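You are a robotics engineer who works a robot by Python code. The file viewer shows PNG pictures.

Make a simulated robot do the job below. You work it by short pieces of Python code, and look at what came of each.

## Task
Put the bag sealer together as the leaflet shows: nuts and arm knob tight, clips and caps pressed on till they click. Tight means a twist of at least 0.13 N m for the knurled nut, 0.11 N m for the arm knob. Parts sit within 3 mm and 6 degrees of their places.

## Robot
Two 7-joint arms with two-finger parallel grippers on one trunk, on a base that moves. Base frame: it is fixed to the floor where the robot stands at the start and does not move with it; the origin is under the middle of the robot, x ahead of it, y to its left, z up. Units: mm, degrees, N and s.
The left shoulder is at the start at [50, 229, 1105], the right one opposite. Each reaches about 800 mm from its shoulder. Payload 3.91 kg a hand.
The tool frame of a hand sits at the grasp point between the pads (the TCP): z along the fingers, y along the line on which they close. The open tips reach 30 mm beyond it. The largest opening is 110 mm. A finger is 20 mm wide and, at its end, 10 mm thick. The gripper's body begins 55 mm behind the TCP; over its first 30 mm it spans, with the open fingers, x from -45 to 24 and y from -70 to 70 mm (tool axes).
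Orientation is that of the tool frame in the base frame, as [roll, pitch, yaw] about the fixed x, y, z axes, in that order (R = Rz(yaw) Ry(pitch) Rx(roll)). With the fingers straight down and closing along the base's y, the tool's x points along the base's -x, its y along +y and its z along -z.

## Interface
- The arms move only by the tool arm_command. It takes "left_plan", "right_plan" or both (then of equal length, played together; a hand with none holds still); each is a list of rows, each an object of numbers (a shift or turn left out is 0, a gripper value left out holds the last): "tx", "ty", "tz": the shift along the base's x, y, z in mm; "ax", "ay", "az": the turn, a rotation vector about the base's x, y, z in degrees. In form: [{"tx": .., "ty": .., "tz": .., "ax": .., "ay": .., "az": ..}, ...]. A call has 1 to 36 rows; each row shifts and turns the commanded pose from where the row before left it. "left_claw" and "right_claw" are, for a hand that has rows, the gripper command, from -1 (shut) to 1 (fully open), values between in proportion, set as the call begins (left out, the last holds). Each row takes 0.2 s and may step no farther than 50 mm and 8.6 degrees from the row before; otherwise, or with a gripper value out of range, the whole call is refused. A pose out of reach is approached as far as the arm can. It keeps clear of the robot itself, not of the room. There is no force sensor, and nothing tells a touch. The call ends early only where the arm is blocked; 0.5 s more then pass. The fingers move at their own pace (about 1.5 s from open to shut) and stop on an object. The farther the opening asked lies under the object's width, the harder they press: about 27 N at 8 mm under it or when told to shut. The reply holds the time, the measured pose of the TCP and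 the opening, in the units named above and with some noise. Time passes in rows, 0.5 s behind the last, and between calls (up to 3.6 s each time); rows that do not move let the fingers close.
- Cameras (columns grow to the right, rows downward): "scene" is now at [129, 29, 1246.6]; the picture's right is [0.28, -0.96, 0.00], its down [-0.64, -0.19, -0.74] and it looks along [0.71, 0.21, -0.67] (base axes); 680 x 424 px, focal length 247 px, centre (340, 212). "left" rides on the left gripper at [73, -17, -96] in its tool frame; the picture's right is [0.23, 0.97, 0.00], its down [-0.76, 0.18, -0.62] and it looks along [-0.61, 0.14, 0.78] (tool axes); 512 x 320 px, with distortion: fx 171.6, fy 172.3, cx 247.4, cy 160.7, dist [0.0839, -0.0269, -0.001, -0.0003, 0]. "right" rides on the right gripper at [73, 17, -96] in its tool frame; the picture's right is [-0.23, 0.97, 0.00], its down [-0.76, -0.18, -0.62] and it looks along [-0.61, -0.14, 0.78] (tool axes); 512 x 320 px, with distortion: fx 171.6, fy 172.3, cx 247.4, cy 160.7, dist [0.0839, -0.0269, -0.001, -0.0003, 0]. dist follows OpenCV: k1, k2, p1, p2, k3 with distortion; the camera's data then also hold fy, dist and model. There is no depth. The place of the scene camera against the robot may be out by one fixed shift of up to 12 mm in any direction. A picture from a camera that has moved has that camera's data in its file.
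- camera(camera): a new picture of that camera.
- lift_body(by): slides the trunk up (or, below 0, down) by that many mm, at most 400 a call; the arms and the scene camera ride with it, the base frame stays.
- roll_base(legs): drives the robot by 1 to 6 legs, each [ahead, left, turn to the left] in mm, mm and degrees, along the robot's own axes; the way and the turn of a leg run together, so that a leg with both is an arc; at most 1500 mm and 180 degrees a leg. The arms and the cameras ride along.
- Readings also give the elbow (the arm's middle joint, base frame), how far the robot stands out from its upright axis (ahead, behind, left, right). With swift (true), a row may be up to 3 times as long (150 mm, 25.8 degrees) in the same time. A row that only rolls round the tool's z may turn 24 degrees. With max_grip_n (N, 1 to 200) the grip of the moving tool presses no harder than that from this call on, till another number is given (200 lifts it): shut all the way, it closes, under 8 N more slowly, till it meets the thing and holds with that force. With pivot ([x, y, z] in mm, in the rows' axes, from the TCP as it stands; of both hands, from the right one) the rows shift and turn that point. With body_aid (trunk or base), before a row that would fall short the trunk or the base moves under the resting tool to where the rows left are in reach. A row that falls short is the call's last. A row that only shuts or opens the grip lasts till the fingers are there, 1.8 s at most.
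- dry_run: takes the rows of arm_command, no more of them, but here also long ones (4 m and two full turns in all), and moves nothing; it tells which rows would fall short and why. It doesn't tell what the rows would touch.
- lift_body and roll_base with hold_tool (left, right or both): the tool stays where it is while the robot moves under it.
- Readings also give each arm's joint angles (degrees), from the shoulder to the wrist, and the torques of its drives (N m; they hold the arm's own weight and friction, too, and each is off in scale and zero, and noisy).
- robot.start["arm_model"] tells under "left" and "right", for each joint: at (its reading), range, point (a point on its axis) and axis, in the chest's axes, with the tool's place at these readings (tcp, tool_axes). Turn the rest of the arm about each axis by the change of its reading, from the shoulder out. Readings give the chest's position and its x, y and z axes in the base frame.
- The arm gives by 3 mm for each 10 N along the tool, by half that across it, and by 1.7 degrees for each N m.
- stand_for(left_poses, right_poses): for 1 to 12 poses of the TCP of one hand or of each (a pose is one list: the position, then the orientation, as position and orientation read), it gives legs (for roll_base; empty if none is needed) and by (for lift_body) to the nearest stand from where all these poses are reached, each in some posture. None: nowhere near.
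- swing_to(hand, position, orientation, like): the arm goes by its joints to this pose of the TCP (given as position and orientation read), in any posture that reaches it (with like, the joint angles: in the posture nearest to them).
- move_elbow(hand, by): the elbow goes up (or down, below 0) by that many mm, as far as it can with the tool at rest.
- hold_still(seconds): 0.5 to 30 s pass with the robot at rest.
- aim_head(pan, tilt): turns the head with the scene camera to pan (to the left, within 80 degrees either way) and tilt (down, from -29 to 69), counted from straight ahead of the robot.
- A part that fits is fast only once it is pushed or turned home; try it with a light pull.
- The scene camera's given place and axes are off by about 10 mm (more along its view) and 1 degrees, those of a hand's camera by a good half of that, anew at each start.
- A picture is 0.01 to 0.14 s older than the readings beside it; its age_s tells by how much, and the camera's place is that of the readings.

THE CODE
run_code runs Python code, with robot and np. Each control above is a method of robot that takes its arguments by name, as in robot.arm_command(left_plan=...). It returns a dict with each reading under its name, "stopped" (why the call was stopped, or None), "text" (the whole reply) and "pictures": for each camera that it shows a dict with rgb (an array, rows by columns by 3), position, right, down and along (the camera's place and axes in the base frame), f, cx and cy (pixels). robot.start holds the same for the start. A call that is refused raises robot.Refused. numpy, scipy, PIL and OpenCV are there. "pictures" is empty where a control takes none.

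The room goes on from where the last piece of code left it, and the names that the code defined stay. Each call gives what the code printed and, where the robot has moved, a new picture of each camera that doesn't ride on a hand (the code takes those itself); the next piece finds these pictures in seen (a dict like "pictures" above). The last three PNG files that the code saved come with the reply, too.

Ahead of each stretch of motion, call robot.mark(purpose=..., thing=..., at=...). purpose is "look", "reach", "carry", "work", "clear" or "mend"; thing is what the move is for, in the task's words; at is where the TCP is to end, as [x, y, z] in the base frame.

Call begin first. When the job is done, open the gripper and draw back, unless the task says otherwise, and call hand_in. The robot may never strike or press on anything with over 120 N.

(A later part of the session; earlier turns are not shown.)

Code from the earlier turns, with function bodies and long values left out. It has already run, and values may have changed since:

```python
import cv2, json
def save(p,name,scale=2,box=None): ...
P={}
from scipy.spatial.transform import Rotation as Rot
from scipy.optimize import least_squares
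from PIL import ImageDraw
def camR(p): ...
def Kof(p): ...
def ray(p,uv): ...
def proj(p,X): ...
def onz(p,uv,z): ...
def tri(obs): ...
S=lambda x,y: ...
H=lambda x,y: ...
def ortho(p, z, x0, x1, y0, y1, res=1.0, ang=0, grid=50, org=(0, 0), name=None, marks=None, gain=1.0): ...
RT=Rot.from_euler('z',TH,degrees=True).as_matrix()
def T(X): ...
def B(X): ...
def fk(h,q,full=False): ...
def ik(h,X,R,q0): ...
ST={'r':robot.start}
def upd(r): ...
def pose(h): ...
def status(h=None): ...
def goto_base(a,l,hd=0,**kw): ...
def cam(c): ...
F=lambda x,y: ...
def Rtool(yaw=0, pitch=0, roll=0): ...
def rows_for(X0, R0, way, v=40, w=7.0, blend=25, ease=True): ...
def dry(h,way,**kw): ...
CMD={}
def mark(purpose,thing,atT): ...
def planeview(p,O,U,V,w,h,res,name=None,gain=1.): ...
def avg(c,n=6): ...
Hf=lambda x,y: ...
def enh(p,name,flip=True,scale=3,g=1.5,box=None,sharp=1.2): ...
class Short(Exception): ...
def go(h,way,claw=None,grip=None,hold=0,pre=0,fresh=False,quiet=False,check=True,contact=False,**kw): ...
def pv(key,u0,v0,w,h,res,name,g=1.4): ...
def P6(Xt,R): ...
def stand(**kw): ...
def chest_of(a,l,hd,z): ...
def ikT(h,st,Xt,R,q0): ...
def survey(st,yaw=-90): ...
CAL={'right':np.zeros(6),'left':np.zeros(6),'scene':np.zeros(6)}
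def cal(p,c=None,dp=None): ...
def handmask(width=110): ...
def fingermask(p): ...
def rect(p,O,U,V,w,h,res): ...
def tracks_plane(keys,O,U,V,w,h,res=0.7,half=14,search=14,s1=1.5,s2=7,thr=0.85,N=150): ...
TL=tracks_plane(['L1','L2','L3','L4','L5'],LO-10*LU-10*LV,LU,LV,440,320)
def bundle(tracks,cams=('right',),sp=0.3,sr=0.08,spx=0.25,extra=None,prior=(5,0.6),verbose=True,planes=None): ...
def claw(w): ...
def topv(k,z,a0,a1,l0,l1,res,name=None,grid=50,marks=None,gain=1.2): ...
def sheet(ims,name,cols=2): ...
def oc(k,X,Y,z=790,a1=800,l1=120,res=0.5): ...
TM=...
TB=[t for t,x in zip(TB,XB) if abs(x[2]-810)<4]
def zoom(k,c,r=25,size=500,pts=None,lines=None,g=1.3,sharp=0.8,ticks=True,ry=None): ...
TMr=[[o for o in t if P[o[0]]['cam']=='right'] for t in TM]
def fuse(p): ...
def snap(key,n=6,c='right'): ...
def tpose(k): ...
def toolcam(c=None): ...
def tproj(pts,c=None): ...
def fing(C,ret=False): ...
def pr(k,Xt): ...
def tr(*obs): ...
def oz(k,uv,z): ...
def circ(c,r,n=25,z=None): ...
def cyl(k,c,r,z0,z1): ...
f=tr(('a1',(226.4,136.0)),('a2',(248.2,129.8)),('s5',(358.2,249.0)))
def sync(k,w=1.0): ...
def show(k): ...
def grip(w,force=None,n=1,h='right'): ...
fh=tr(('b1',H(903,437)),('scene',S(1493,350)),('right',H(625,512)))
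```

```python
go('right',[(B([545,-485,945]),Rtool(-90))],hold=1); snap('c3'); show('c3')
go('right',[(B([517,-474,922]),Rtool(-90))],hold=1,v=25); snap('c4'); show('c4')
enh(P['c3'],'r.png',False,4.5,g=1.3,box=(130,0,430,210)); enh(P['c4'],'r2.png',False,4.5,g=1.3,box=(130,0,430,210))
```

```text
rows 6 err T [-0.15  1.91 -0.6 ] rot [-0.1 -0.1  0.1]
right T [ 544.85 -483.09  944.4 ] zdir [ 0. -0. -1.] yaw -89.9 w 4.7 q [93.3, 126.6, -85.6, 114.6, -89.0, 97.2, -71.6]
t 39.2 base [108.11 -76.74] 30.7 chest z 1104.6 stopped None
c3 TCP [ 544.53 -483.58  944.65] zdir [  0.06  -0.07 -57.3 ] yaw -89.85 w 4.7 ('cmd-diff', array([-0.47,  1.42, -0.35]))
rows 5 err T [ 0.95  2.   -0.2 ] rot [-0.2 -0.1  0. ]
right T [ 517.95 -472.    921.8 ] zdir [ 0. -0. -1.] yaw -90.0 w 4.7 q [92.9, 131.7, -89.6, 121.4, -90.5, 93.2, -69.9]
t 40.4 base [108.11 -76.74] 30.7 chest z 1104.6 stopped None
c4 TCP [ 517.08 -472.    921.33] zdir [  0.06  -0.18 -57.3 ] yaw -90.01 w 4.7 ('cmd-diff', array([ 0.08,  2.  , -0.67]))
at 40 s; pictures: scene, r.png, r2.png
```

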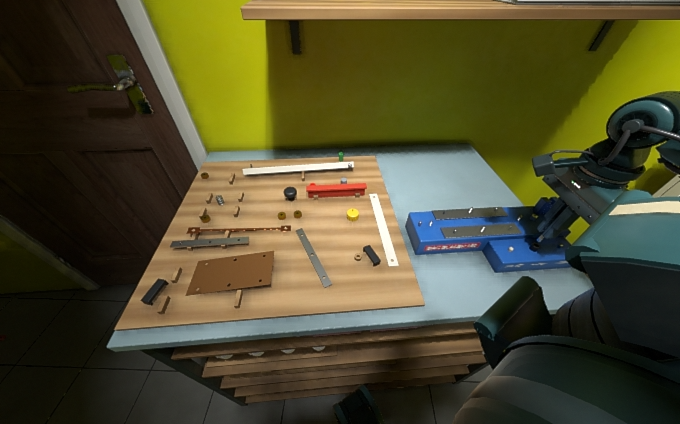

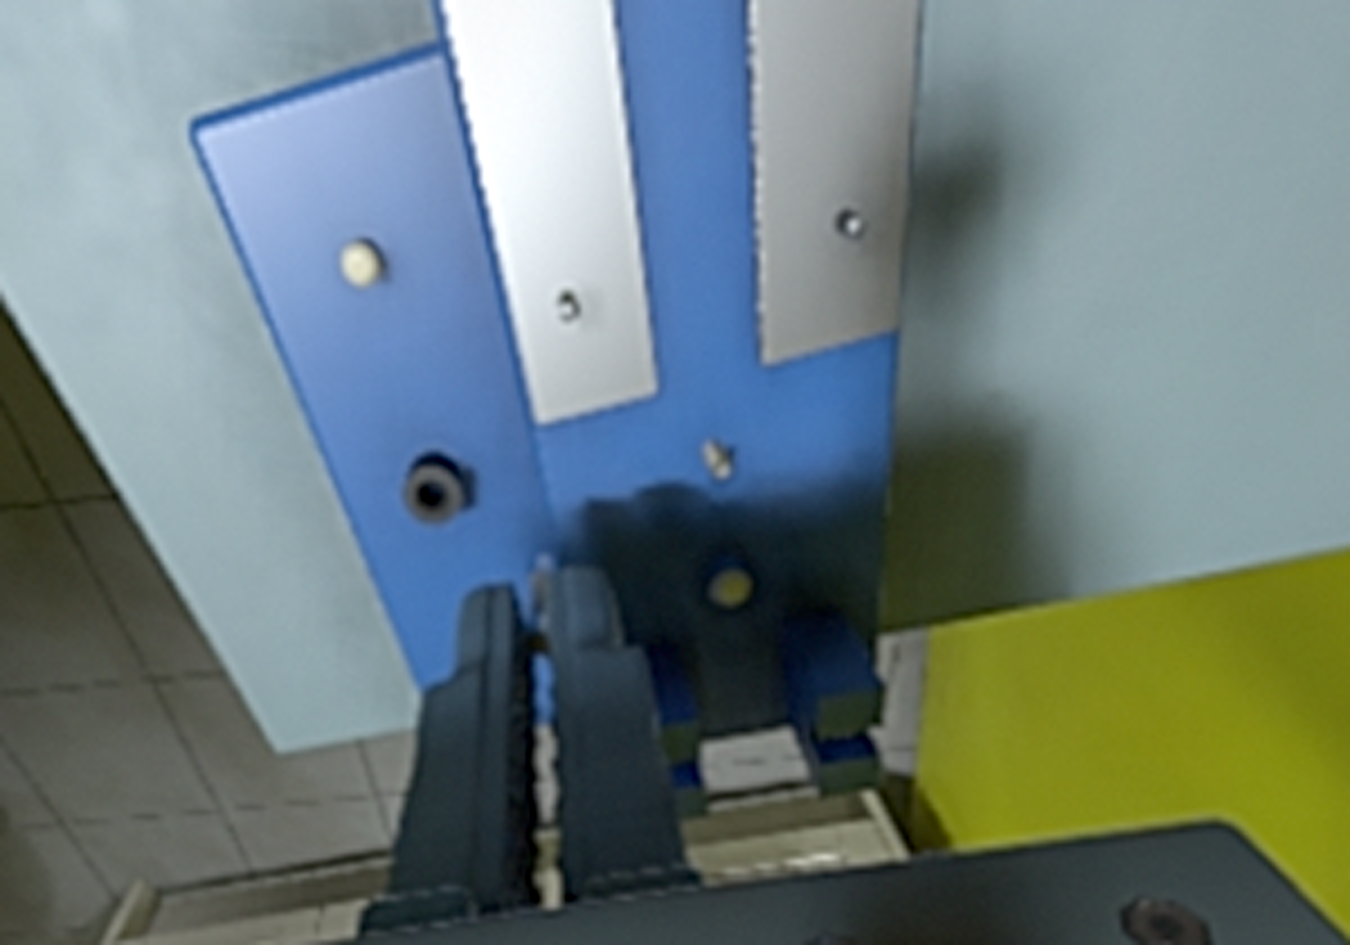

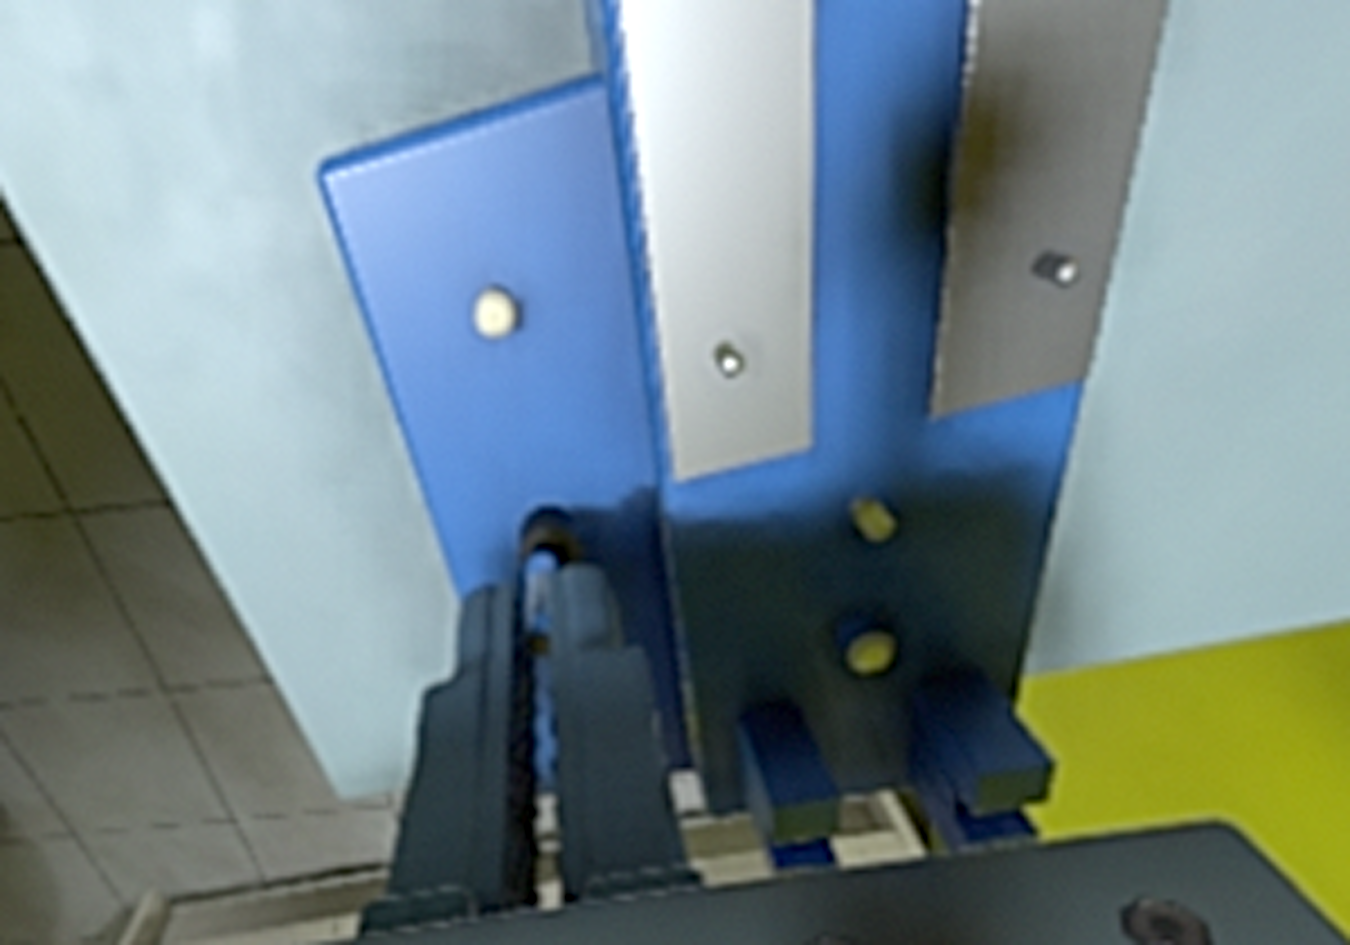

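```python
Z=lambda x,y:(x/4.5+130-.5,y/4.5-.5)
FE={
'pFfar_f':[('c3',Z(538,428)),('c4',Z(675,482))],
'pFfar_b':[('c3',Z(658,393)),('c4',Z(812,448)),('c2',H(888,494))],
'pBfar_f':[('c3',Z(762,367)),('c4',Z(930,418)),('c2',H(936,485))],
'pBfar_b':[('c3',Z(897,330)),('c4',Z(1085,378)),('c2',H(1000,474))],
'pFnear_f':[('c2',H(757,82)),('b1',H(958,122))],
'pFnear_b':[('c2',H(857,49)),('b1',H(1023,103))],
'pBnear_f':[('c2',H(942,20)),('b1',H(1078,87)),('c1',H(837,401))],
'pBnear_b':[('b1',H(1147,68)),('c1',H(906,388))],
'ctl':[('c3',Z(195,131)),('c4',Z(323,177)),('c2',H(683,399)),('b1',H(848,335))],
'lamp':[('c3',Z(361,264)),('c4',Z(493,316)),('b1',H(899,372))],
'holder':[('c3',Z(431,492)),('b1',H(903,437))],
'pinFR':[('c3',Z(569,307)),('c4',Z(731,364)),('c2',H(853,470))],
'pinBR':[('c3',Z(853,225)),('c4',Z(1066,271)),('c2',H(985,446))],
'pinFL':[('c2',H(811,166)),('b1',H(988,174))],
'pinBL':[('c2',H(1013,106)),('b1',H(1120,137)),('c1',H(884,447))],
'studF':[('c2',H(838,355)),('b1',H(983,301))],
'studB':[('c2',H(999,316)),('b1',H(1098,272)),('c1',H(893,550))],
'studR':[('c3',Z(721,464)),('c4',Z(880,526)),('c2',H(916,522))],
'studL':[('c1',H(807,382)),('b1',H(1068,45))],
'spr':[('c3',Z(730,589)),('c4',Z(871,654)),('c2',H(919,568))],
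'postB1':[('c3',Z(820,697)),('c4',Z(975,776))],'postB2':[('c3',Z(878,683)),('c4',Z(1050,761))],
'mica':[('c1',H(610,132))]+TM[3]}
C,D,X=bundle(TL+TB+TMr+list(FE.values()),sp=0.5,sr=0.08,prior=(7,0.7),spx=0.25,extra=fing)
CAL['right']=C['right'].copy()
for k in D: P[k]['dp']=D[k]
FX={n:T(x) for n,x in zip(FE,X[-len(FE):])}
for n in FX: print(n,FX[n])
for k in ('c1','c2','c3','c4'): show(k)
```

```text
cal [-3.03 -0.42 -2.99 -0.3   0.32 -0.05] 
 sd [0.32 0.53 0.94 0.11 0.1  0.09]
L1 93 px med 0.03 rms 0.05 [ 0.47  0.11 -0.1  -0.09 -0.01 -0.01]
L2 44 px med 0.01 rms 0.04 [-0.23  0.2   0.49  0.06 -0.03  0.04]
L3 50 px med 0.02 rms 0.04 [ 0.18 -0.2  -0.69  0.02  0.06 -0.03]
L4 79 px med 0.03 rms 0.07 [-0.32  0.34  0.01  0.   -0.01  0.02]
L5 34 px med 0.02 rms 0.06 [-0.11 -0.44  0.3   0.01 -0.02 -0.02]
a0 23 px med 0.05 rms 0.11 [-0.33  0.38  0.03  0.08  0.03 -0.  ]
a1 16 px med 0.05 rms 0.09 [ 0.04 -0.23  0.43 -0.01 -0.04  0.02]
a2 11 px med 0.04 rms 0.06 [ 0.11  0.04 -0.38  0.03 -0.02 -0.03]
b1 12 px med 0.14 rms 0.35 [-0.01 -0.36  0.21 -0.09 -0.    0.03]
c1 6 px med 0.10 rms 0.14 [ 0.11 -0.48  0.29 -0.07 -0.01  0.03]
c2 15 px med 0.12 rms 0.34 [ 0.05  0.24 -0.14  0.03 -0.02 -0.01]
c3 13 px med 0.14 rms 0.23 [-0.13  0.21 -0.2   0.02  0.01 -0.02]
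c4 12 px med 0.15 rms 0.22 [-0.14 -0.08 -0.07  0.01  0.03 -0.02]
right 21 px med 0.09 rms 0.19 [ 0.3   0.28 -0.16 -0.02  0.01  0.03]
pFfar_f [ 548.01 -467.4   853.68]
pFfar_b [ 575.98 -465.28  857.28]
pBfar_f [ 598.79 -465.37  856.61]
pBfar_b [ 626.67 -464.94  856.61]
pFnear_f [ 546.43 -301.69  853.26]
pFnear_b [ 575.32 -301.45  852.43]
pBnear_f [ 598.21 -301.13  853.21]
pBnear_b [ 627.   -301.97  852.4 ]
ctl [ 491.09 -401.49  838.53]
lamp [ 517.24 -428.7   846.49]
holder [ 517.72 -477.92  850.76]
pinFR [ 559.81 -443.45  861.89]
pinBR [ 615.69 -442.6   862.74]
pinFL [ 558.07 -323.67  864.04]
pinBL [ 615.53 -323.64  862.05]
studF [ 559.74 -384.7   865.68]
studB [ 615.04 -382.16  868.51]
studR [ 588.2  -482.89  862.22]
studL [ 586.97 -284.08  862.87]
spr [ 588.25 -516.15  862.55]
postB1 [ 604.42 -538.74  885.32]
postB2 [ 616.48 -532.97  890.11]
mica [ 530.4  -195.52  810.22]
c1 TCP [ 568.87 -259.58  949.23] zdir [  0.04  -0.17 -57.3 ] yaw -89.83 w 4.7 ('cmd-diff', array([-1.13,  0.42, -0.77]))
c2 TCP [ 528.72 -369.93  949.31] zdir [  0.09  -0.12 -57.3 ] yaw -89.99 w 4.7 ('cmd-diff', array([-1.28,  0.07, -0.69]))
c3 TCP [ 544.47 -483.3   944.42] zdir [  0.06  -0.05 -57.3 ] yaw -89.87 w 4.7 ('cmd-diff', array([-0.53,  1.7 , -0.58]))
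c4 TCP [ 516.86 -471.98  921.24] zdir [  0.04  -0.16 -57.3 ] yaw -90.03 w 4.7 ('cmd-diff', array([-0.14,  2.02, -0.76]))
at 40 s; pictures: none, as the robot has not moved
```

```python
from scipy.ndimage import map_coordinates,gaussian_filter1d
def chan(p,name):
    c=p.setdefault('_ch',{})
    if name not in c:
        a=p['rgb'].astype(np.float32); R_,G_,B_=a[...,0],a[...,1],a[...,2]
        c[name]={'blue':B_-R_,'lum':a.mean(2),'b':B_,'r':R_,'g':G_,'red':R_-G_,'yel':(R_+G_)/2-B_,'green':G_-(R_+B_)/2}[name]
    return c[name]
def seg(A,Bq,n=None,m=2.0):
    A=np.array(A,float);Bq=np.array(Bq,float);L=np.linalg.norm(Bq-A);n=n or 8; t=np.linspace(m/L,1-m/L,n)[:,None]
    return A+t*(Bq-A),np.tile((Bq-A)/L,(n,1))
def arc(c,r,a0=0,a1=360,n=16):
    t=np.radians(np.linspace(a0,a1,n,endpoint=(a1-a0<360))); return np.stack([c[0]+r*np.cos(t),c[1]+r*np.sin(t),np.full(n,c[2])],1),np.stack([-np.sin(t),np.cos(t),0*t],1)
def measure(p,uv,tan,ch,pol,rad,mask):
    # pol +1: the channel is higher on the left of the tangent (seen from above), -1: lower, 0: either
    n=np.stack([tan[:,1],-tan[:,0]],1); s=np.arange(-rad-1.5,rad+1.51,0.25); im=chan(p,ch); prof=0
    for dt in(-1,0,1):
        q=uv[:,None]+s[None,:,None]*n[:,None]+dt*0.8*tan[:,None]; prof=prof+map_coordinates(im,[q[...,1],q[...,0]],order=3,mode='nearest')/3
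    g=gaussian_filter1d(prof,1.5,axis=1,order=1)*4; g=g*pol if pol else abs(g)
    i=np.argmax(g[:,6:-6],1)+6; ar=np.arange(len(uv)); a,b,c=g[ar,i-1],g[ar,i],g[ar,i+1]
    off=s[i]+0.25*0.5*(a-c)/np.minimum(a-2*b+c,-1e-9); ui=np.round(uv).astype(int); hgt,wid=im.shape
    ok=(b>=a)&(b>=c)&(b>2.0)&(ui[:,0]>3)&(ui[:,0]<wid-4)&(ui[:,1]>3)&(ui[:,1]<hgt-4)
    ok&=mask[np.clip(ui[:,1],0,hgt-1),np.clip(ui[:,0],0,wid-1)]>0
    return uv+off[:,None]*n,n,ok,b
def efit(model,par,sig,keys,rads=(3,2,1.2),sp=0.5,sr=0.08,spx=0.25,posefree=True,masks=None,verbose=True,store=True,pts=None,camf=None):
    names=[n for n in par if sig.get(n,0)>0]; x=np.array([par[n] for n in names],float); x0=x.copy(); sg=np.array([sig[n] for n in names],float); npar=len(x)
    free=[k for k in keys if posefree is True or (posefree and k in posefree)]
    x=np.r_[x,np.concatenate([P[k].get('dp',np.zeros(6)) for k in free]) if free else []]
    M={k:(masks[k] if masks and k in masks else (fingermask(P[k]) if P[k]['cam']=='right' else np.ones(P[k]['rgb'].shape[:2],np.uint8))) for k in keys}
    def getp(x): q=dict(par); q.update(zip(names,x[:npar])); return q
    def cm(x,k): return camf(k) if camf else cal(P[k],dp=x[npar+6*free.index(k):][:6] if k in free else None)
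    for rad in rads:
        ms={}
        for k in keys:
            c=cm(x,k); out=[]
            for (W,Tn),ch,pol in model(getp(x),k,T(c['position'])):
                uv=proj(c,B(W)); t=proj(c,B(W+0.1*Tn))-uv; t/=np.linalg.norm(t,axis=1)[:,None]+1e-12
                cc=(B(W)-c['position'])@camR(c); o=list(measure(P[k],uv,t,ch,pol,rad,M[k])); o[2]&=(cc[:,2]>0)&(np.hypot(cc[:,0],cc[:,1])<1.9*cc[:,2]); out.append(o)
            ms[k]=[np.concatenate(z) for z in zip(*out)]
        cp={k:T(cm(x,k)['position']) for k in keys}
        def f(x,split=False):
            q=getp(x); r=[]
            for k in keys:
                W=np.concatenate([e[0][0] for e in model(q,k,cp[k])]); uv,n,ok,b=ms[k]
                r.append((((proj(cm(x,k),B(W))-uv)*n).sum(1)/spx)[ok])
            if split: return r
            r=np.concatenate(r); r=np.sign(r)*np.sqrt(2*np.log1p(r*r/2))
            ex=[(proj(cm(x,k),B(fn(q)))[0]-uv)/s_ for k,fn,uv,s_ in (pts or [])]
            return np.concatenate([r,(x[:npar]-x0)/sg,(x[npar:].reshape(-1,6)/np.r_[[sp]*3,[sr]*3]).ravel()]+ex)
        s=least_squares(f,x,method='lm',diff_step=None,x_scale=1.0,max_nfev=40*(len(x)+1)); x=s.x
    sd=np.sqrt(np.diag(np.linalg.inv(s.jac.T@s.jac))); q=getp(x)
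    if verbose:
        print(' '.join('%s=%.2f(%.2f)'%(n,q[n],sd[i]) for i,n in enumerate(names)))
        for k,r in zip(keys,f(x,True)): print(' ',k,len(r),'med %.2f'%(np.median(abs(r))*spx),'in %.2f'%np.mean(abs(r)<2),x[npar+6*free.index(k):][:6] if k in free else '')
    if store:
        for i,k in enumerate(free): P[k]['dp']=x[npar+6*i:][:6].copy()
    efit.ms=ms; return q
def overlay(model,q,k,c,r,size=700,ry=None,g=1.3,camq=None,dots=True):
    cq=camq or cal(P[k]); L=[proj(cq,B(e[0][0])) for e in model(q,k,T(cq['position']))]
    im=zoom(k,c,r,size,lines=L,g=g,ry=ry,sharp=0.4)
    if dots and k in efit.ms:
        d=ImageDraw.Draw(im); s=size/(2*r); x0,y0=round(c[0])-r,round(c[1])-(ry or r)
        for u in efit.ms[k][0][efit.ms[k][2]]: X,Y=(u[0]-x0)*s,(u[1]-y0)*s; d.ellipse([X-1,Y-1,X+1,Y+1],fill=(0,255,0))
    return im
def SW(q,pts):
    pts=np.array(pts,float); c,s=np.cos(np.radians(q['yaw'])),np.sin(np.radians(q['yaw'])); 
    return np.stack([q['a']+c*pts[...,0]-s*pts[...,1],q['l']+s*pts[...,0]+c*pts[...,1],q['z']+pts[...,2]],-1)
def sealer(q,k,cp):
    E=[]; cx,cy=cp[0]-q['a'],cp[1]-q['l']; t=q['t']; sg=lambda A,Bq,n=8:seg(SW(q,A),SW(q,Bq),n)
    skip=P[k].get('skip',())
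    for nm,(x0,x1) in (('F',(-q['xo'],-q['xi'])),('B',(q['xi'],q['xo']))):
        y=q['yl']   # counter-clockwise: inside on the left
        if nm+'n' not in skip: z=0 if cy>y else t; E.append((sg([x1,y,z],[x0,y,z],6),'blue',-1))
        if nm+'f' not in skip: z=0 if cy<-y else t; E.append((sg([x0,-y,z],[x1,-y,z],6),'blue',-1))
        if nm+'i' in skip: continue
        if nm=='F': z=0 if cx>x1 else t; E.append((sg([x1,-y,z],[x1,y,z],24),'blue',-1))
        else: z=0 if cx<x0 else t; E.append((sg([x0,y,z],[x0,-y,z],24),'blue',-1))
    w=q['w']; zt=q['zt']
    if cx<w and 'back' not in skip:
        E.append((sg([w,q['yl']+2,0],[w,q['y1'],0],6),'blue',1)); E.append((sg([w,-135,0],[w,-q['yl']-2,0],6),'blue',1))
        if 'Bo' not in skip: E.append((sg([q['xo'],-q['yl'],t],[q['xo'],q['yl'],t],16),'blue',-1))
    if cy>q['y1']: E.append((sg([w,q['y1'],zt],[-w,q['y1'],zt],10),'blue',1))
    else: E.append((sg([w,q['y1'],0],[-w,q['y1'],0],10),'blue',1))
    z=zt if cx<-w else 0; E.append((sg([-w,q['y1'],z],[-w,q['yl']+2,z],6),'blue',1))
    zc=q['zc']; z=zt if cx<q['xc'] else zc; E.append((sg([q['xc'],q['yc'],z],[q['xc'],-165,z],20),'blue',1))
    z=zt if cy>q['yc'] else zc; E.append((sg([-w-4,q['yc'],z],[q['xc'],q['yc'],z],8),'blue',1))
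    if cy>q['yc']+25: E.append((sg([-w-4,q['yc'],zc],[q['xc'],q['yc'],zc],8),'b',1))
    return E
SQ=dict(a=587,l=-383.3,z=852,yaw=0.3,t=2.5,xi=11.5,xo=40,yl=82,w=40,y1=135,zt=-46,zc=-13,xc=-96,yc=-18)
for k,uv in (('c1',H(683,313)),('c1',H(905,255))): print(oz(k,uv,852))
for k,uv in (('c1',H(692,272)),('c1',H(880,223))): print(oz(k,uv,806))
sheet([overlay(sealer,SQ,k,(270,105),110,750,dots=False) for k in ('b1','c1','c2','c4')],'z.png')
```

```text
[ 545.11 -250.78  852.  ]
[ 627.8  -249.06  852.  ]
[ 545.49 -250.19  806.  ]
[ 628.29 -249.46  806.  ]
at 40 s; pictures: z.png
```

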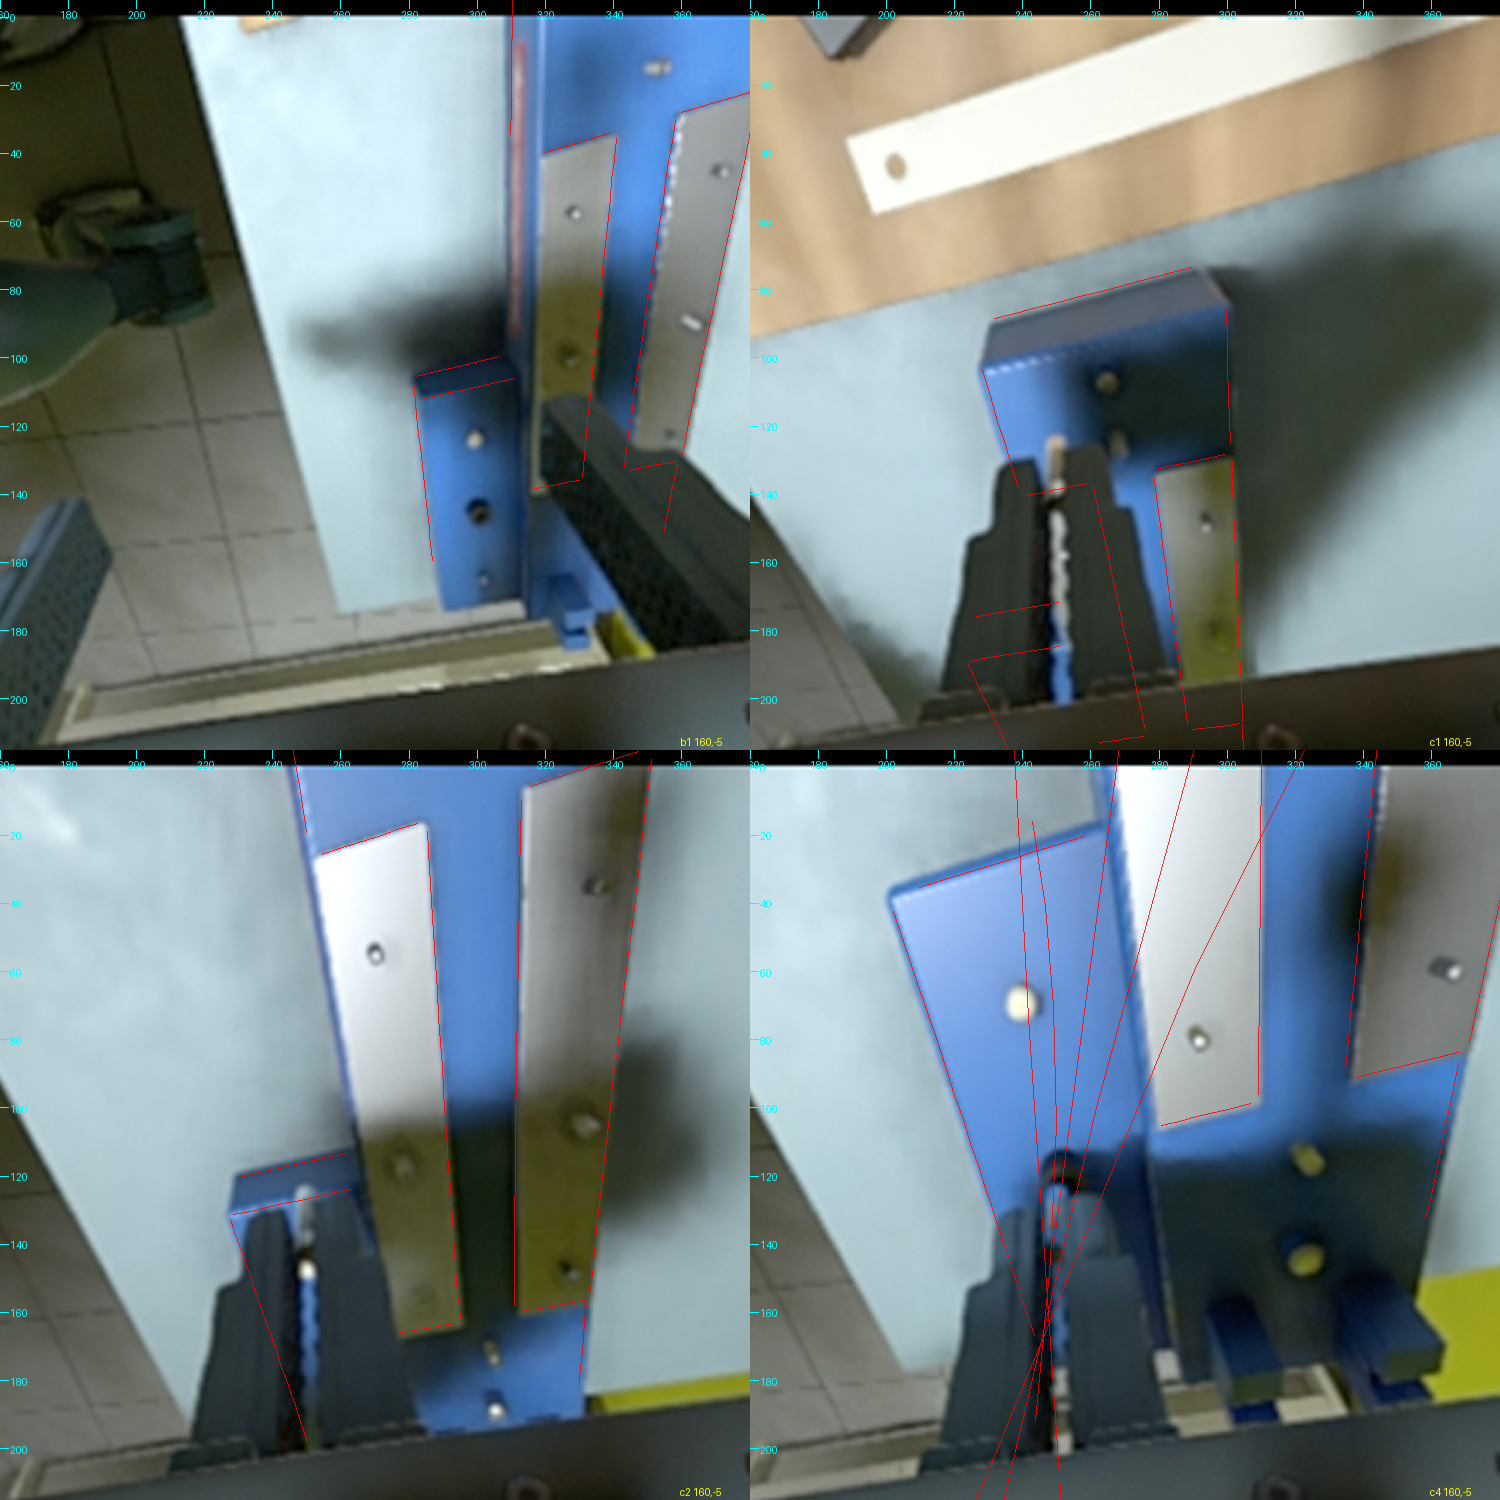

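```python
def proj(p,X):
    X=np.atleast_2d(np.array(X,float)); c=(X-p['position'])@camR(p); cz=np.maximum(c[:,2],1e-3)
    x=c[:,0]/cz; y=c[:,1]/cz; k1,k2,p1,p2,k3=p.get('dist',np.zeros(5))
    r2=np.minimum(x*x+y*y,3.6); s=1+k1*r2+k2*r2**2+k3*r2**3
    xd=x*s+2*p1*x*y+p2*(r2+2*x*x); yd=y*s+p1*(r2+2*y*y)+2*p2*x*y
    return np.clip(np.stack([p['f']*xd+p['cx'],p.get('fy',p['f'])*yd+p['cy']],1),-5000,5000)
SQ.update(y1=133.5,w=41)
sig=dict(a=5,l=5,z=5,yaw=1,t=1,xi=2,xo=2,yl=2,w=2,y1=3,zt=4,zc=4,xc=4,yc=4)
KS=['b1','c1','c2','c3','c4']
SQ=efit(sealer,SQ,sig,KS,rads=(2.5,1.5,1.0))
sheet([overlay(sealer,SQ,k,(285,105),95,750) for k in ('c1','c2','c3','c4')],'z.png')
```

```text
a=587.05(0.30) l=-383.19(0.33) z=854.63(0.71) yaw=0.75(0.05) t=1.98(0.43) xi=11.29(0.07) xo=39.47(0.17) yl=82.28(0.23) w=39.94(0.19) y1=133.49(3.00) zt=-46.90(0.74) zc=-10.72(0.77) xc=-95.74(0.31) yc=-15.23(0.18)
  b1 84 med 0.12 in 0.96 [-0.1  -0.18  0.87 -0.06  0.03 -0.1 ]
  c1 14 med 0.29 in 0.57 [-0.29 -0.53 -0.23 -0.04  0.03 -0.02]
  c2 85 med 0.17 in 0.95 [ 0.08  0.13 -0.05  0.02 -0.01  0.08]
  c3 63 med 0.09 in 0.98 [ 0.18  0.46 -0.49  0.05  0.01  0.  ]
  c4 53 med 0.15 in 0.92 [ 0.13  0.12 -0.12  0.04 -0.04 -0.  ]
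at 40 s; pictures: z.png
```

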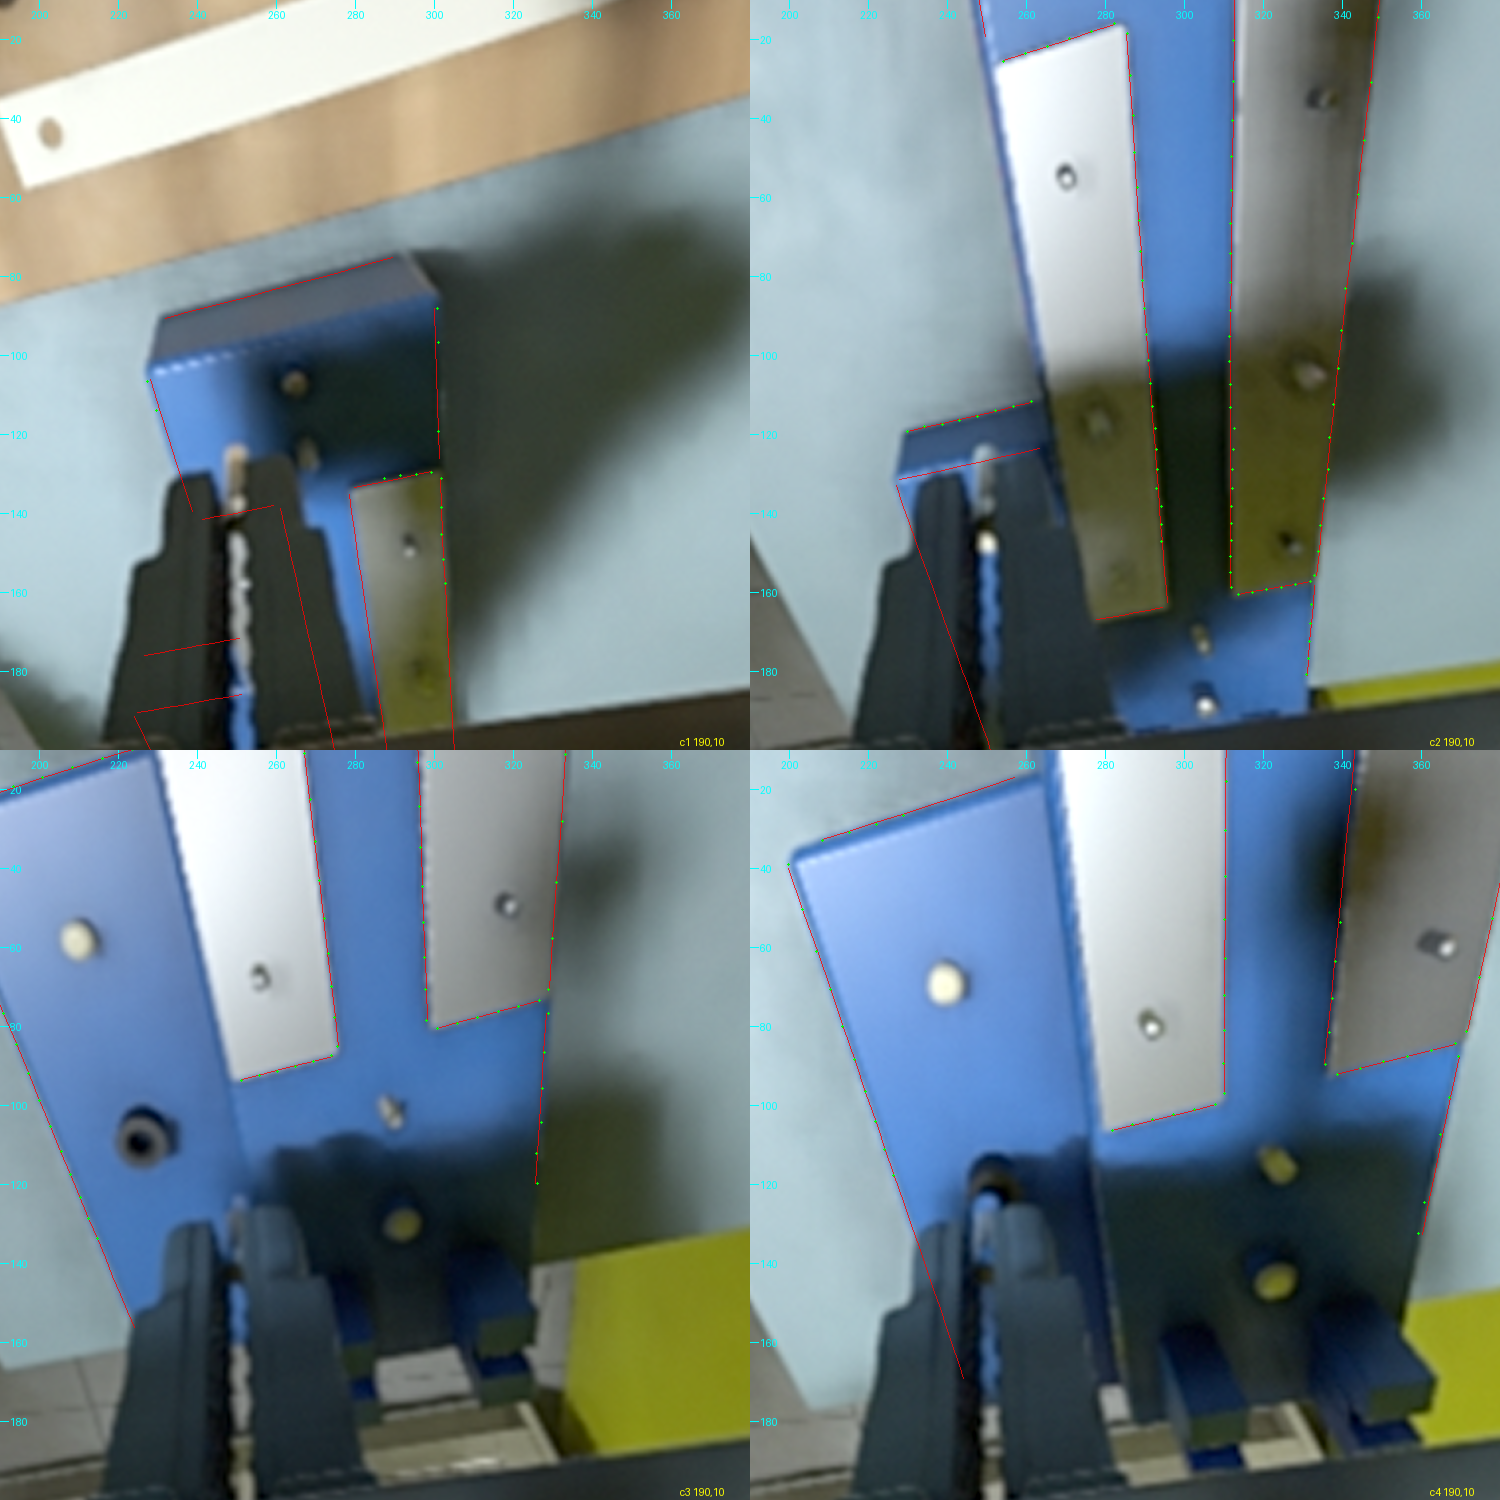

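```python
def fingermask(p):
    w=p['st']['right_width']/2+1.7; m=handmask()
    for sg in(1,-1):
        for blk in ([(0,30),(10,30),(0,5),(10,5)],[(0,10),(16,10),(0,-50),(22,-50)]):
            uv=tproj([[x,sg*(w+y),z] for x in(-10,10) for y,z in blk]); cv2.fillConvexPoly(m,cv2.convexHull(np.round(uv).astype(np.int32)),0)
    m=cv2.erode(m,np.ones((7,7),np.uint8))
    for poly in p.get('occ',[]): cv2.fillConvexPoly(m,cv2.convexHull(np.round(poly).astype(np.int32)),0)
    return m
def peg(c,r,z0,z1,cp,ch,pol,base=True,top=True,sides=True,n=9,rim=None):
    th=np.degrees(np.arctan2(cp[1]-c[1],cp[0]-c[0])); E=[]
    if base: E.append((arc([c[0],c[1],z0],r,th-80,th+80,n),ch,pol))
    if top: E.append((arc([c[0],c[1],z1],r,th+100,th+260,n),ch,pol))
    if sides:
        for s in(1,-1):
            d=r*np.array([np.cos(np.radians(th+88*s)),np.sin(np.radians(th+88*s))]); A=[c[0]+d[0],c[1]+d[1],z0]; Bq=[c[0]+d[0],c[1]+d[1],z1]
            E.append((seg(A,Bq,4,1) if s>0 else seg(Bq,A,4,1),ch,pol))
    if rim: E.append((arc([c[0],c[1],z1],r,th-70,th+70,n),)+rim)
    return E
def holder(q,k,cp):
    c=(q['a'],q['l']); E=peg(c,q['r'],q['z0'],q['z1'],cp,'blue',-1,top=k!='c4',sides=k!='c4')
    if k!='c4': E.append((arc([c[0],c[1],q['z1']],q['ri'],0,360,12),'r',-1))
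    return E
HQ=efit(holder,dict(a=518.5,l=-476.5,r=6.3,ri=3.4,z0=SQ['z']+SQ['zc'],z1=854),dict(a=3,l=3,r=1,ri=1,z0=0.7,z1=4),['b1','c3','c4'],posefree=False,rads=(2.5,1.5,1))
sheet([overlay(holder,HQ,k,pr(k,[HQ['a'],HQ['l'],850])[0],14,500,g=1.8) for k in ('b1','c3','c4')],'z.png',3)
sheet([zoom(k,(250,133),16,500,g=1.5,lines=[tproj(circ([0,0],3,z=z)) for z in(20,51)]) for k in('c1','c2','c3')],'z2.png',3)
show('c4')
```

```text
a=518.71(0.10) l=-477.80(0.18) r=7.10(0.11) ri=3.54(0.10) z0=843.83(0.47) z1=853.78(0.44)
  b1 33 med 0.48 in 0.52 
  c3 32 med 0.15 in 0.91 
  c4 6 med 0.48 in 0.50 
c4 TCP [ 517.33 -471.91  921.17] zdir [  0.12  -0.16 -57.3 ] yaw -90.01 w 4.7 ('cmd-diff', array([ 0.33,  2.09, -0.83]))
at 40 s; pictures: z.png, z2.png
```

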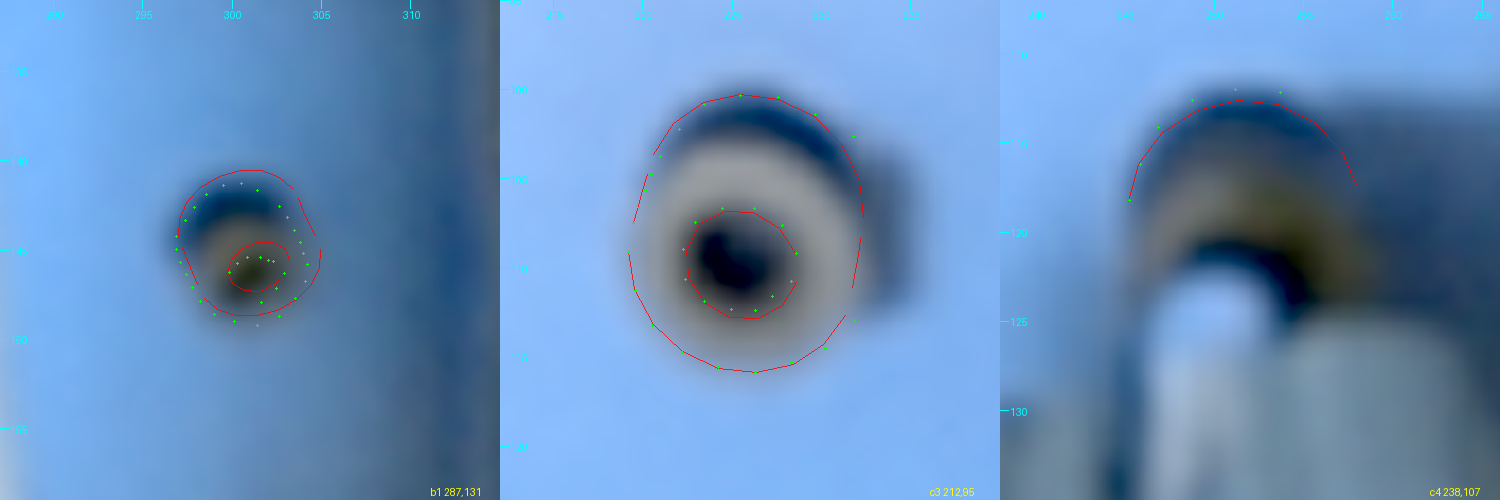

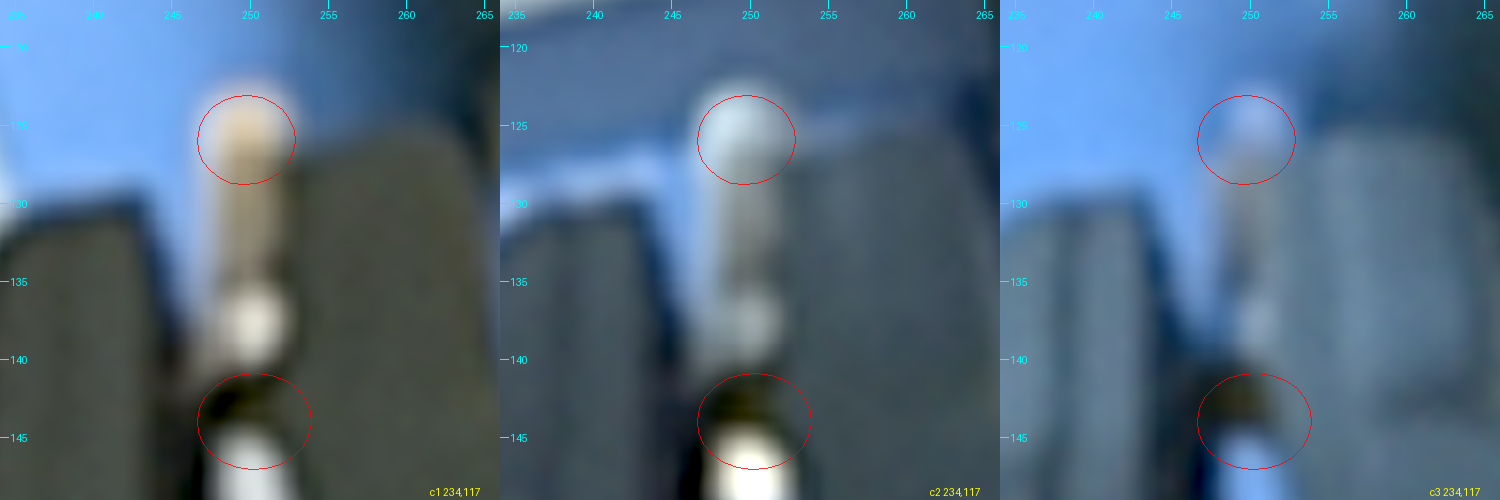

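```python
sync('c4',1.0); CMD['right']=(CMD['right'][0],Rtool(-90))
go('right',[(B([518.7,-478.2,909]),Rtool(-90))],v=10,hold=1); snap('c5')
def loc(k,**kw):
    efit(sealer,SQ,{},[k],rads=kw.pop('rads',(2.5,1.5,1.0)),**kw); show(k)
loc('c5')
k='c5'; zoom(k,(250,124),16,900,g=1.8,lines=cyl(k,[HQ['a'],HQ['l']],7.1,843.8,853.8)+[pr(k,circ([HQ['a'],HQ['l'],853.8],3.54))]).save('z.png')
```

```text
rows 4 err T [-0.7 -1.1  0.3] rot [-0.2 -0.1  0. ]
right T [ 518.  -479.3  909.3] zdir [ 0. -0. -1.] yaw -90.0 w 4.7 q [92.6, 132.0, -91.9, 120.2, -91.7, 90.9, -71.3]
t 41.4 base [108.11 -76.74] 30.7 chest z 1104.6 stopped None

  c5 58 med 0.11 in 0.97 [ 0.15  0.45  0.08 -0.01 -0.03  0.05]
c5 TCP [ 518.29 -479.07  909.05] zdir [  0.11  -0.18 -57.3 ] yaw -89.89 w 4.7 ('cmd-diff', array([-0.41, -0.87,  0.05]))
at 41 s; pictures: scene, z.png
```

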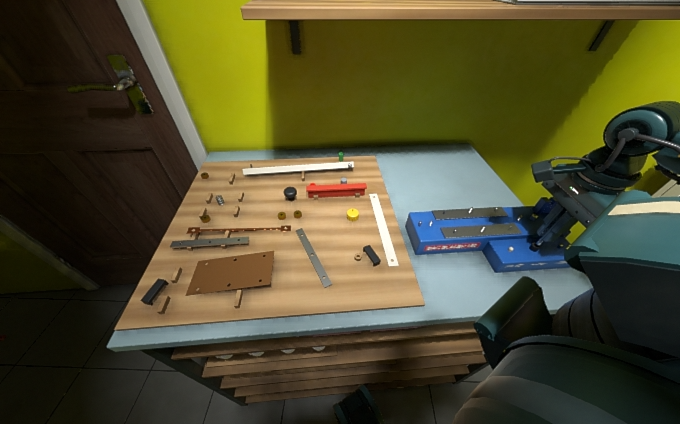

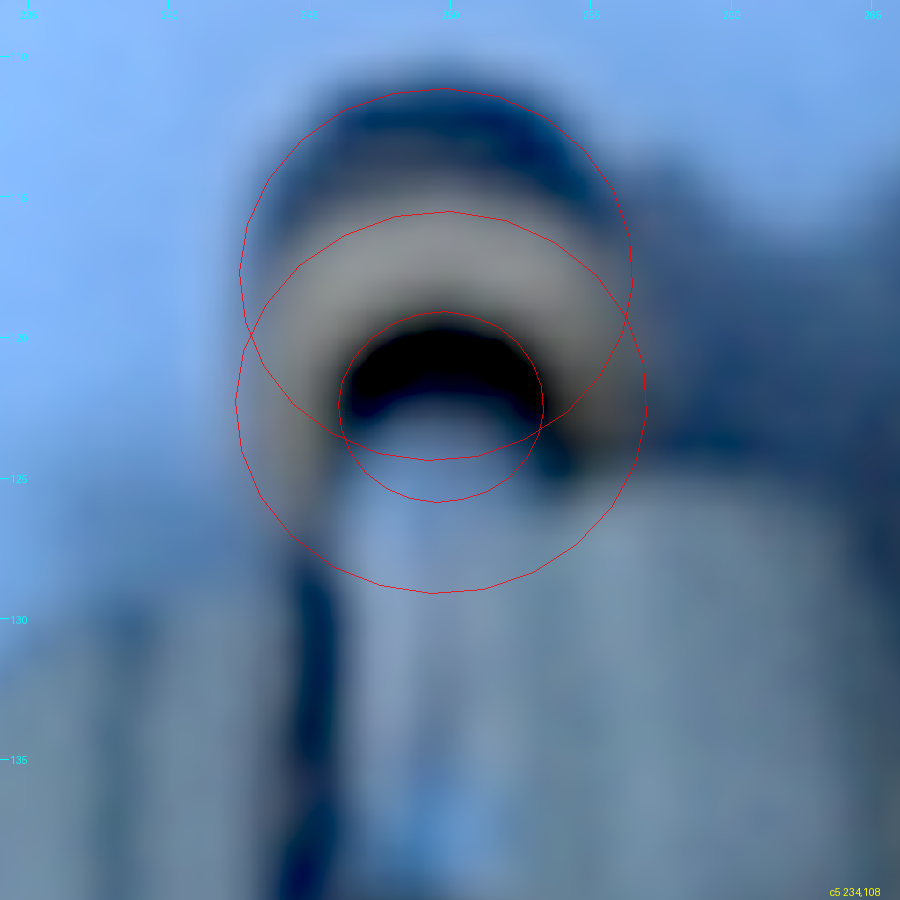

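```python
def jac(r):
    X,R,pts,axs=fk('right',r['right_joint angles'],True); Rc=np.array(r['chest axes']).T
    return np.array([np.r_[T(Rc@np.cross(a,X-p))/1000,T(Rc@a)] for p,a in zip(pts,axs)])
def wrench(r0,r1):
    d=np.array(r1['right_joint torques'])-np.array(r0['right_joint torques']); J=jac(r1); w=1/np.array([.2,.2,.2,.12,.05,.05,.03])
    F=np.linalg.lstsq(J[:,:3]*w[:,None],d*w,rcond=None)[0]; print('force on the thing (a,l,z)',F,'dtq',d); return F
def here(): return T(CMD['right'][0])
def rel(da=0,dl=0,dz=0,v=8,**kw): return go('right',[(B(here()+[da,dl,dz]),None)],v=v,**kw)
r0=ST['r']; h=here()
go('right',[(B(h+[0.2,0.9,-2]),None),(B(h+[0.2,0.9,-11]),None)],v=3,blend=1,contact=True); wrench(r0,ST['r'])
snap('c6'); loc('c6')
k='c6'; zoom(k,(250,128),20,700,g=1.8,lines=cyl(k,[HQ['a'],HQ['l']],7.1,843.8,853.8)).save('z.png')
```

```text
rows 6 err T [-1.4  -1.14  0.6 ] rot [-0.2 -0.1  0. ]
right T [ 517.5  -478.44  898.6 ] zdir [ 0. -0. -1.] yaw -90.0 w 4.7 q [93.1, 132.0, -93.9, 120.3, -92.8, 89.7, -71.2]
t 42.9 base [108.11 -76.74] 30.7 chest z 1102.3 stopped None
force on the thing (a,l,z) [ 0.14  0.68 -0.87] dtq [ 0.34 -0.6  -0.41  0.27  0.06 -0.01  0.01]

  c6 57 med 0.08 in 0.96 [ 0.34  1.2   0.32  0.04 -0.04  0.08]
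c6 TCP [ 518.4  -478.19  898.38] zdir [  0.12  -0.18 -57.3 ] yaw -89.85 w 4.7 ('cmd-diff', array([-0.5 , -0.89,  0.38]))
at 43 s; pictures: scene, z.png
```

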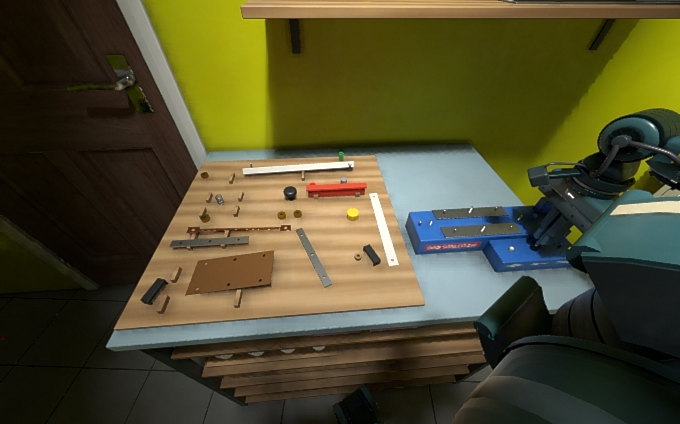

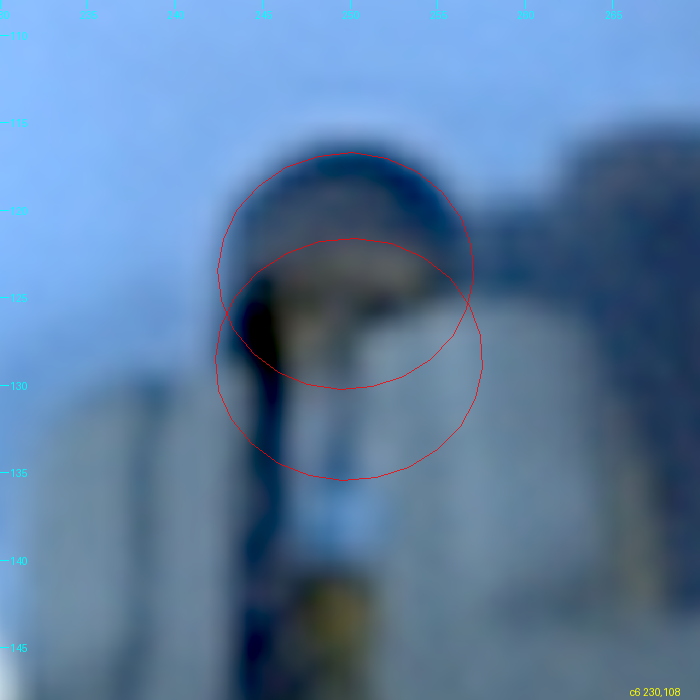

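```python
mark('work','fuse',[518.4,-478.2,893])
r0=ST['r']; rel(dz=-5,v=3,contact=True); wrench(r0,ST['r']); snap('c7'); loc('c7')
sheet([zoom(k,(250,135),20,500,g=1.8) for k in('c6','c7')],'z.png')
```

```text
rows 4 err T [-0.99 -1.96  1.3 ] rot [-0.2 -0.1  0.1]
right T [ 517.91 -479.26  894.3 ] zdir [ 0. -0. -1.] yaw -89.9 w 4.7 q [93.0, 132.0, -94.9, 120.2, -93.2, 88.8, -71.2]
t 44.0 base [108.11 -76.74] 30.7 chest z 1102.3 stopped None
force on the thing (a,l,z) [-0.05 -0.49  0.61] dtq [-0.31  0.89  0.34 -0.12 -0.04 -0.05 -0.05]

  c7 59 med 0.09 in 0.98 [ 0.02  1.17 -0.12  0.01 -0.    0.09]
c7 TCP [ 518.21 -478.35  893.59] zdir [  0.11  -0.14 -57.3 ] yaw -89.81 w 4.7 ('cmd-diff', array([-0.69, -1.05,  0.59]))
at 44 s; pictures: scene, z.png
```

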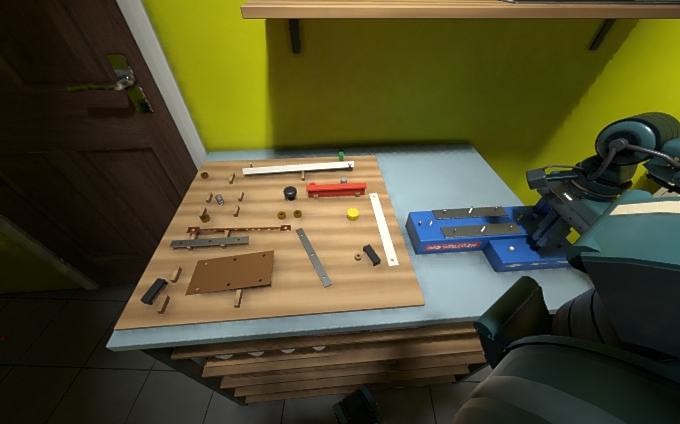

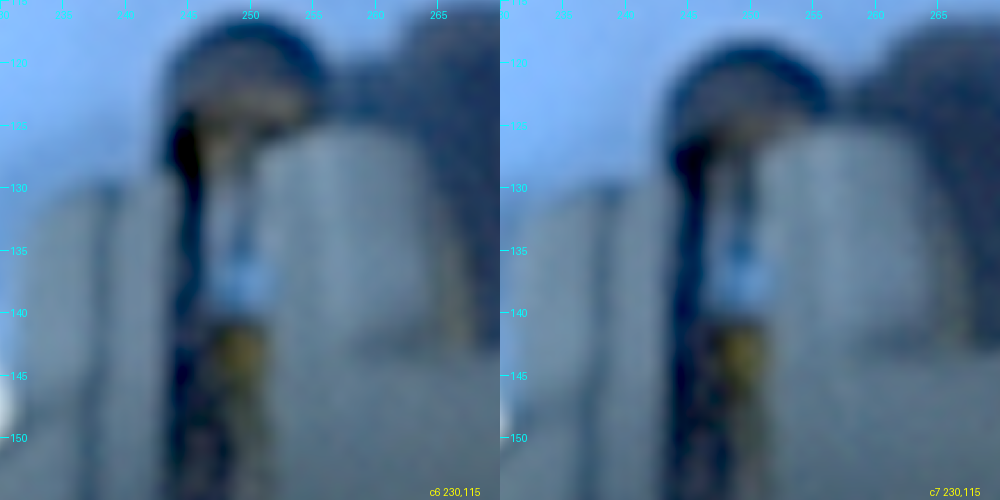

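```python
r0=ST['r']; rel(dz=-4,v=3,contact=True); wrench(r0,ST['r']); snap('c8'); loc('c8')
sheet([zoom(k,(250,135),20,500,g=1.8) for k in('c7','c8')],'z.png')
```

```text
rows 3 err T [-0.82 -1.06  3.8 ] rot [-0.2 -0.2  0. ]
right T [ 518.08 -478.36  892.8 ] zdir [ 0. -0. -1.] yaw -90.0 w 4.7 q [93.0, 132.0, -95.2, 120.2, -93.4, 88.4, -71.2]
t 44.7 base [108.11 -76.74] 30.7 chest z 1102.4 stopped None
force on the thing (a,l,z) [ 0.99  0.44 -8.32] dtq [-0.62 -1.42 -2.28 -0.14 -0.02 -0.09  0.06]

  c8 59 med 0.10 in 0.95 [ 0.56  0.41 -0.48 -0.05 -0.03  0.14]
c8 TCP [ 518.13 -478.27  892.19] zdir [  0.23  -0.24 -57.3 ] yaw -89.86 w 4.7 ('cmd-diff', array([-0.77, -0.97,  3.19]))
at 45 s; pictures: scene, z.png
```

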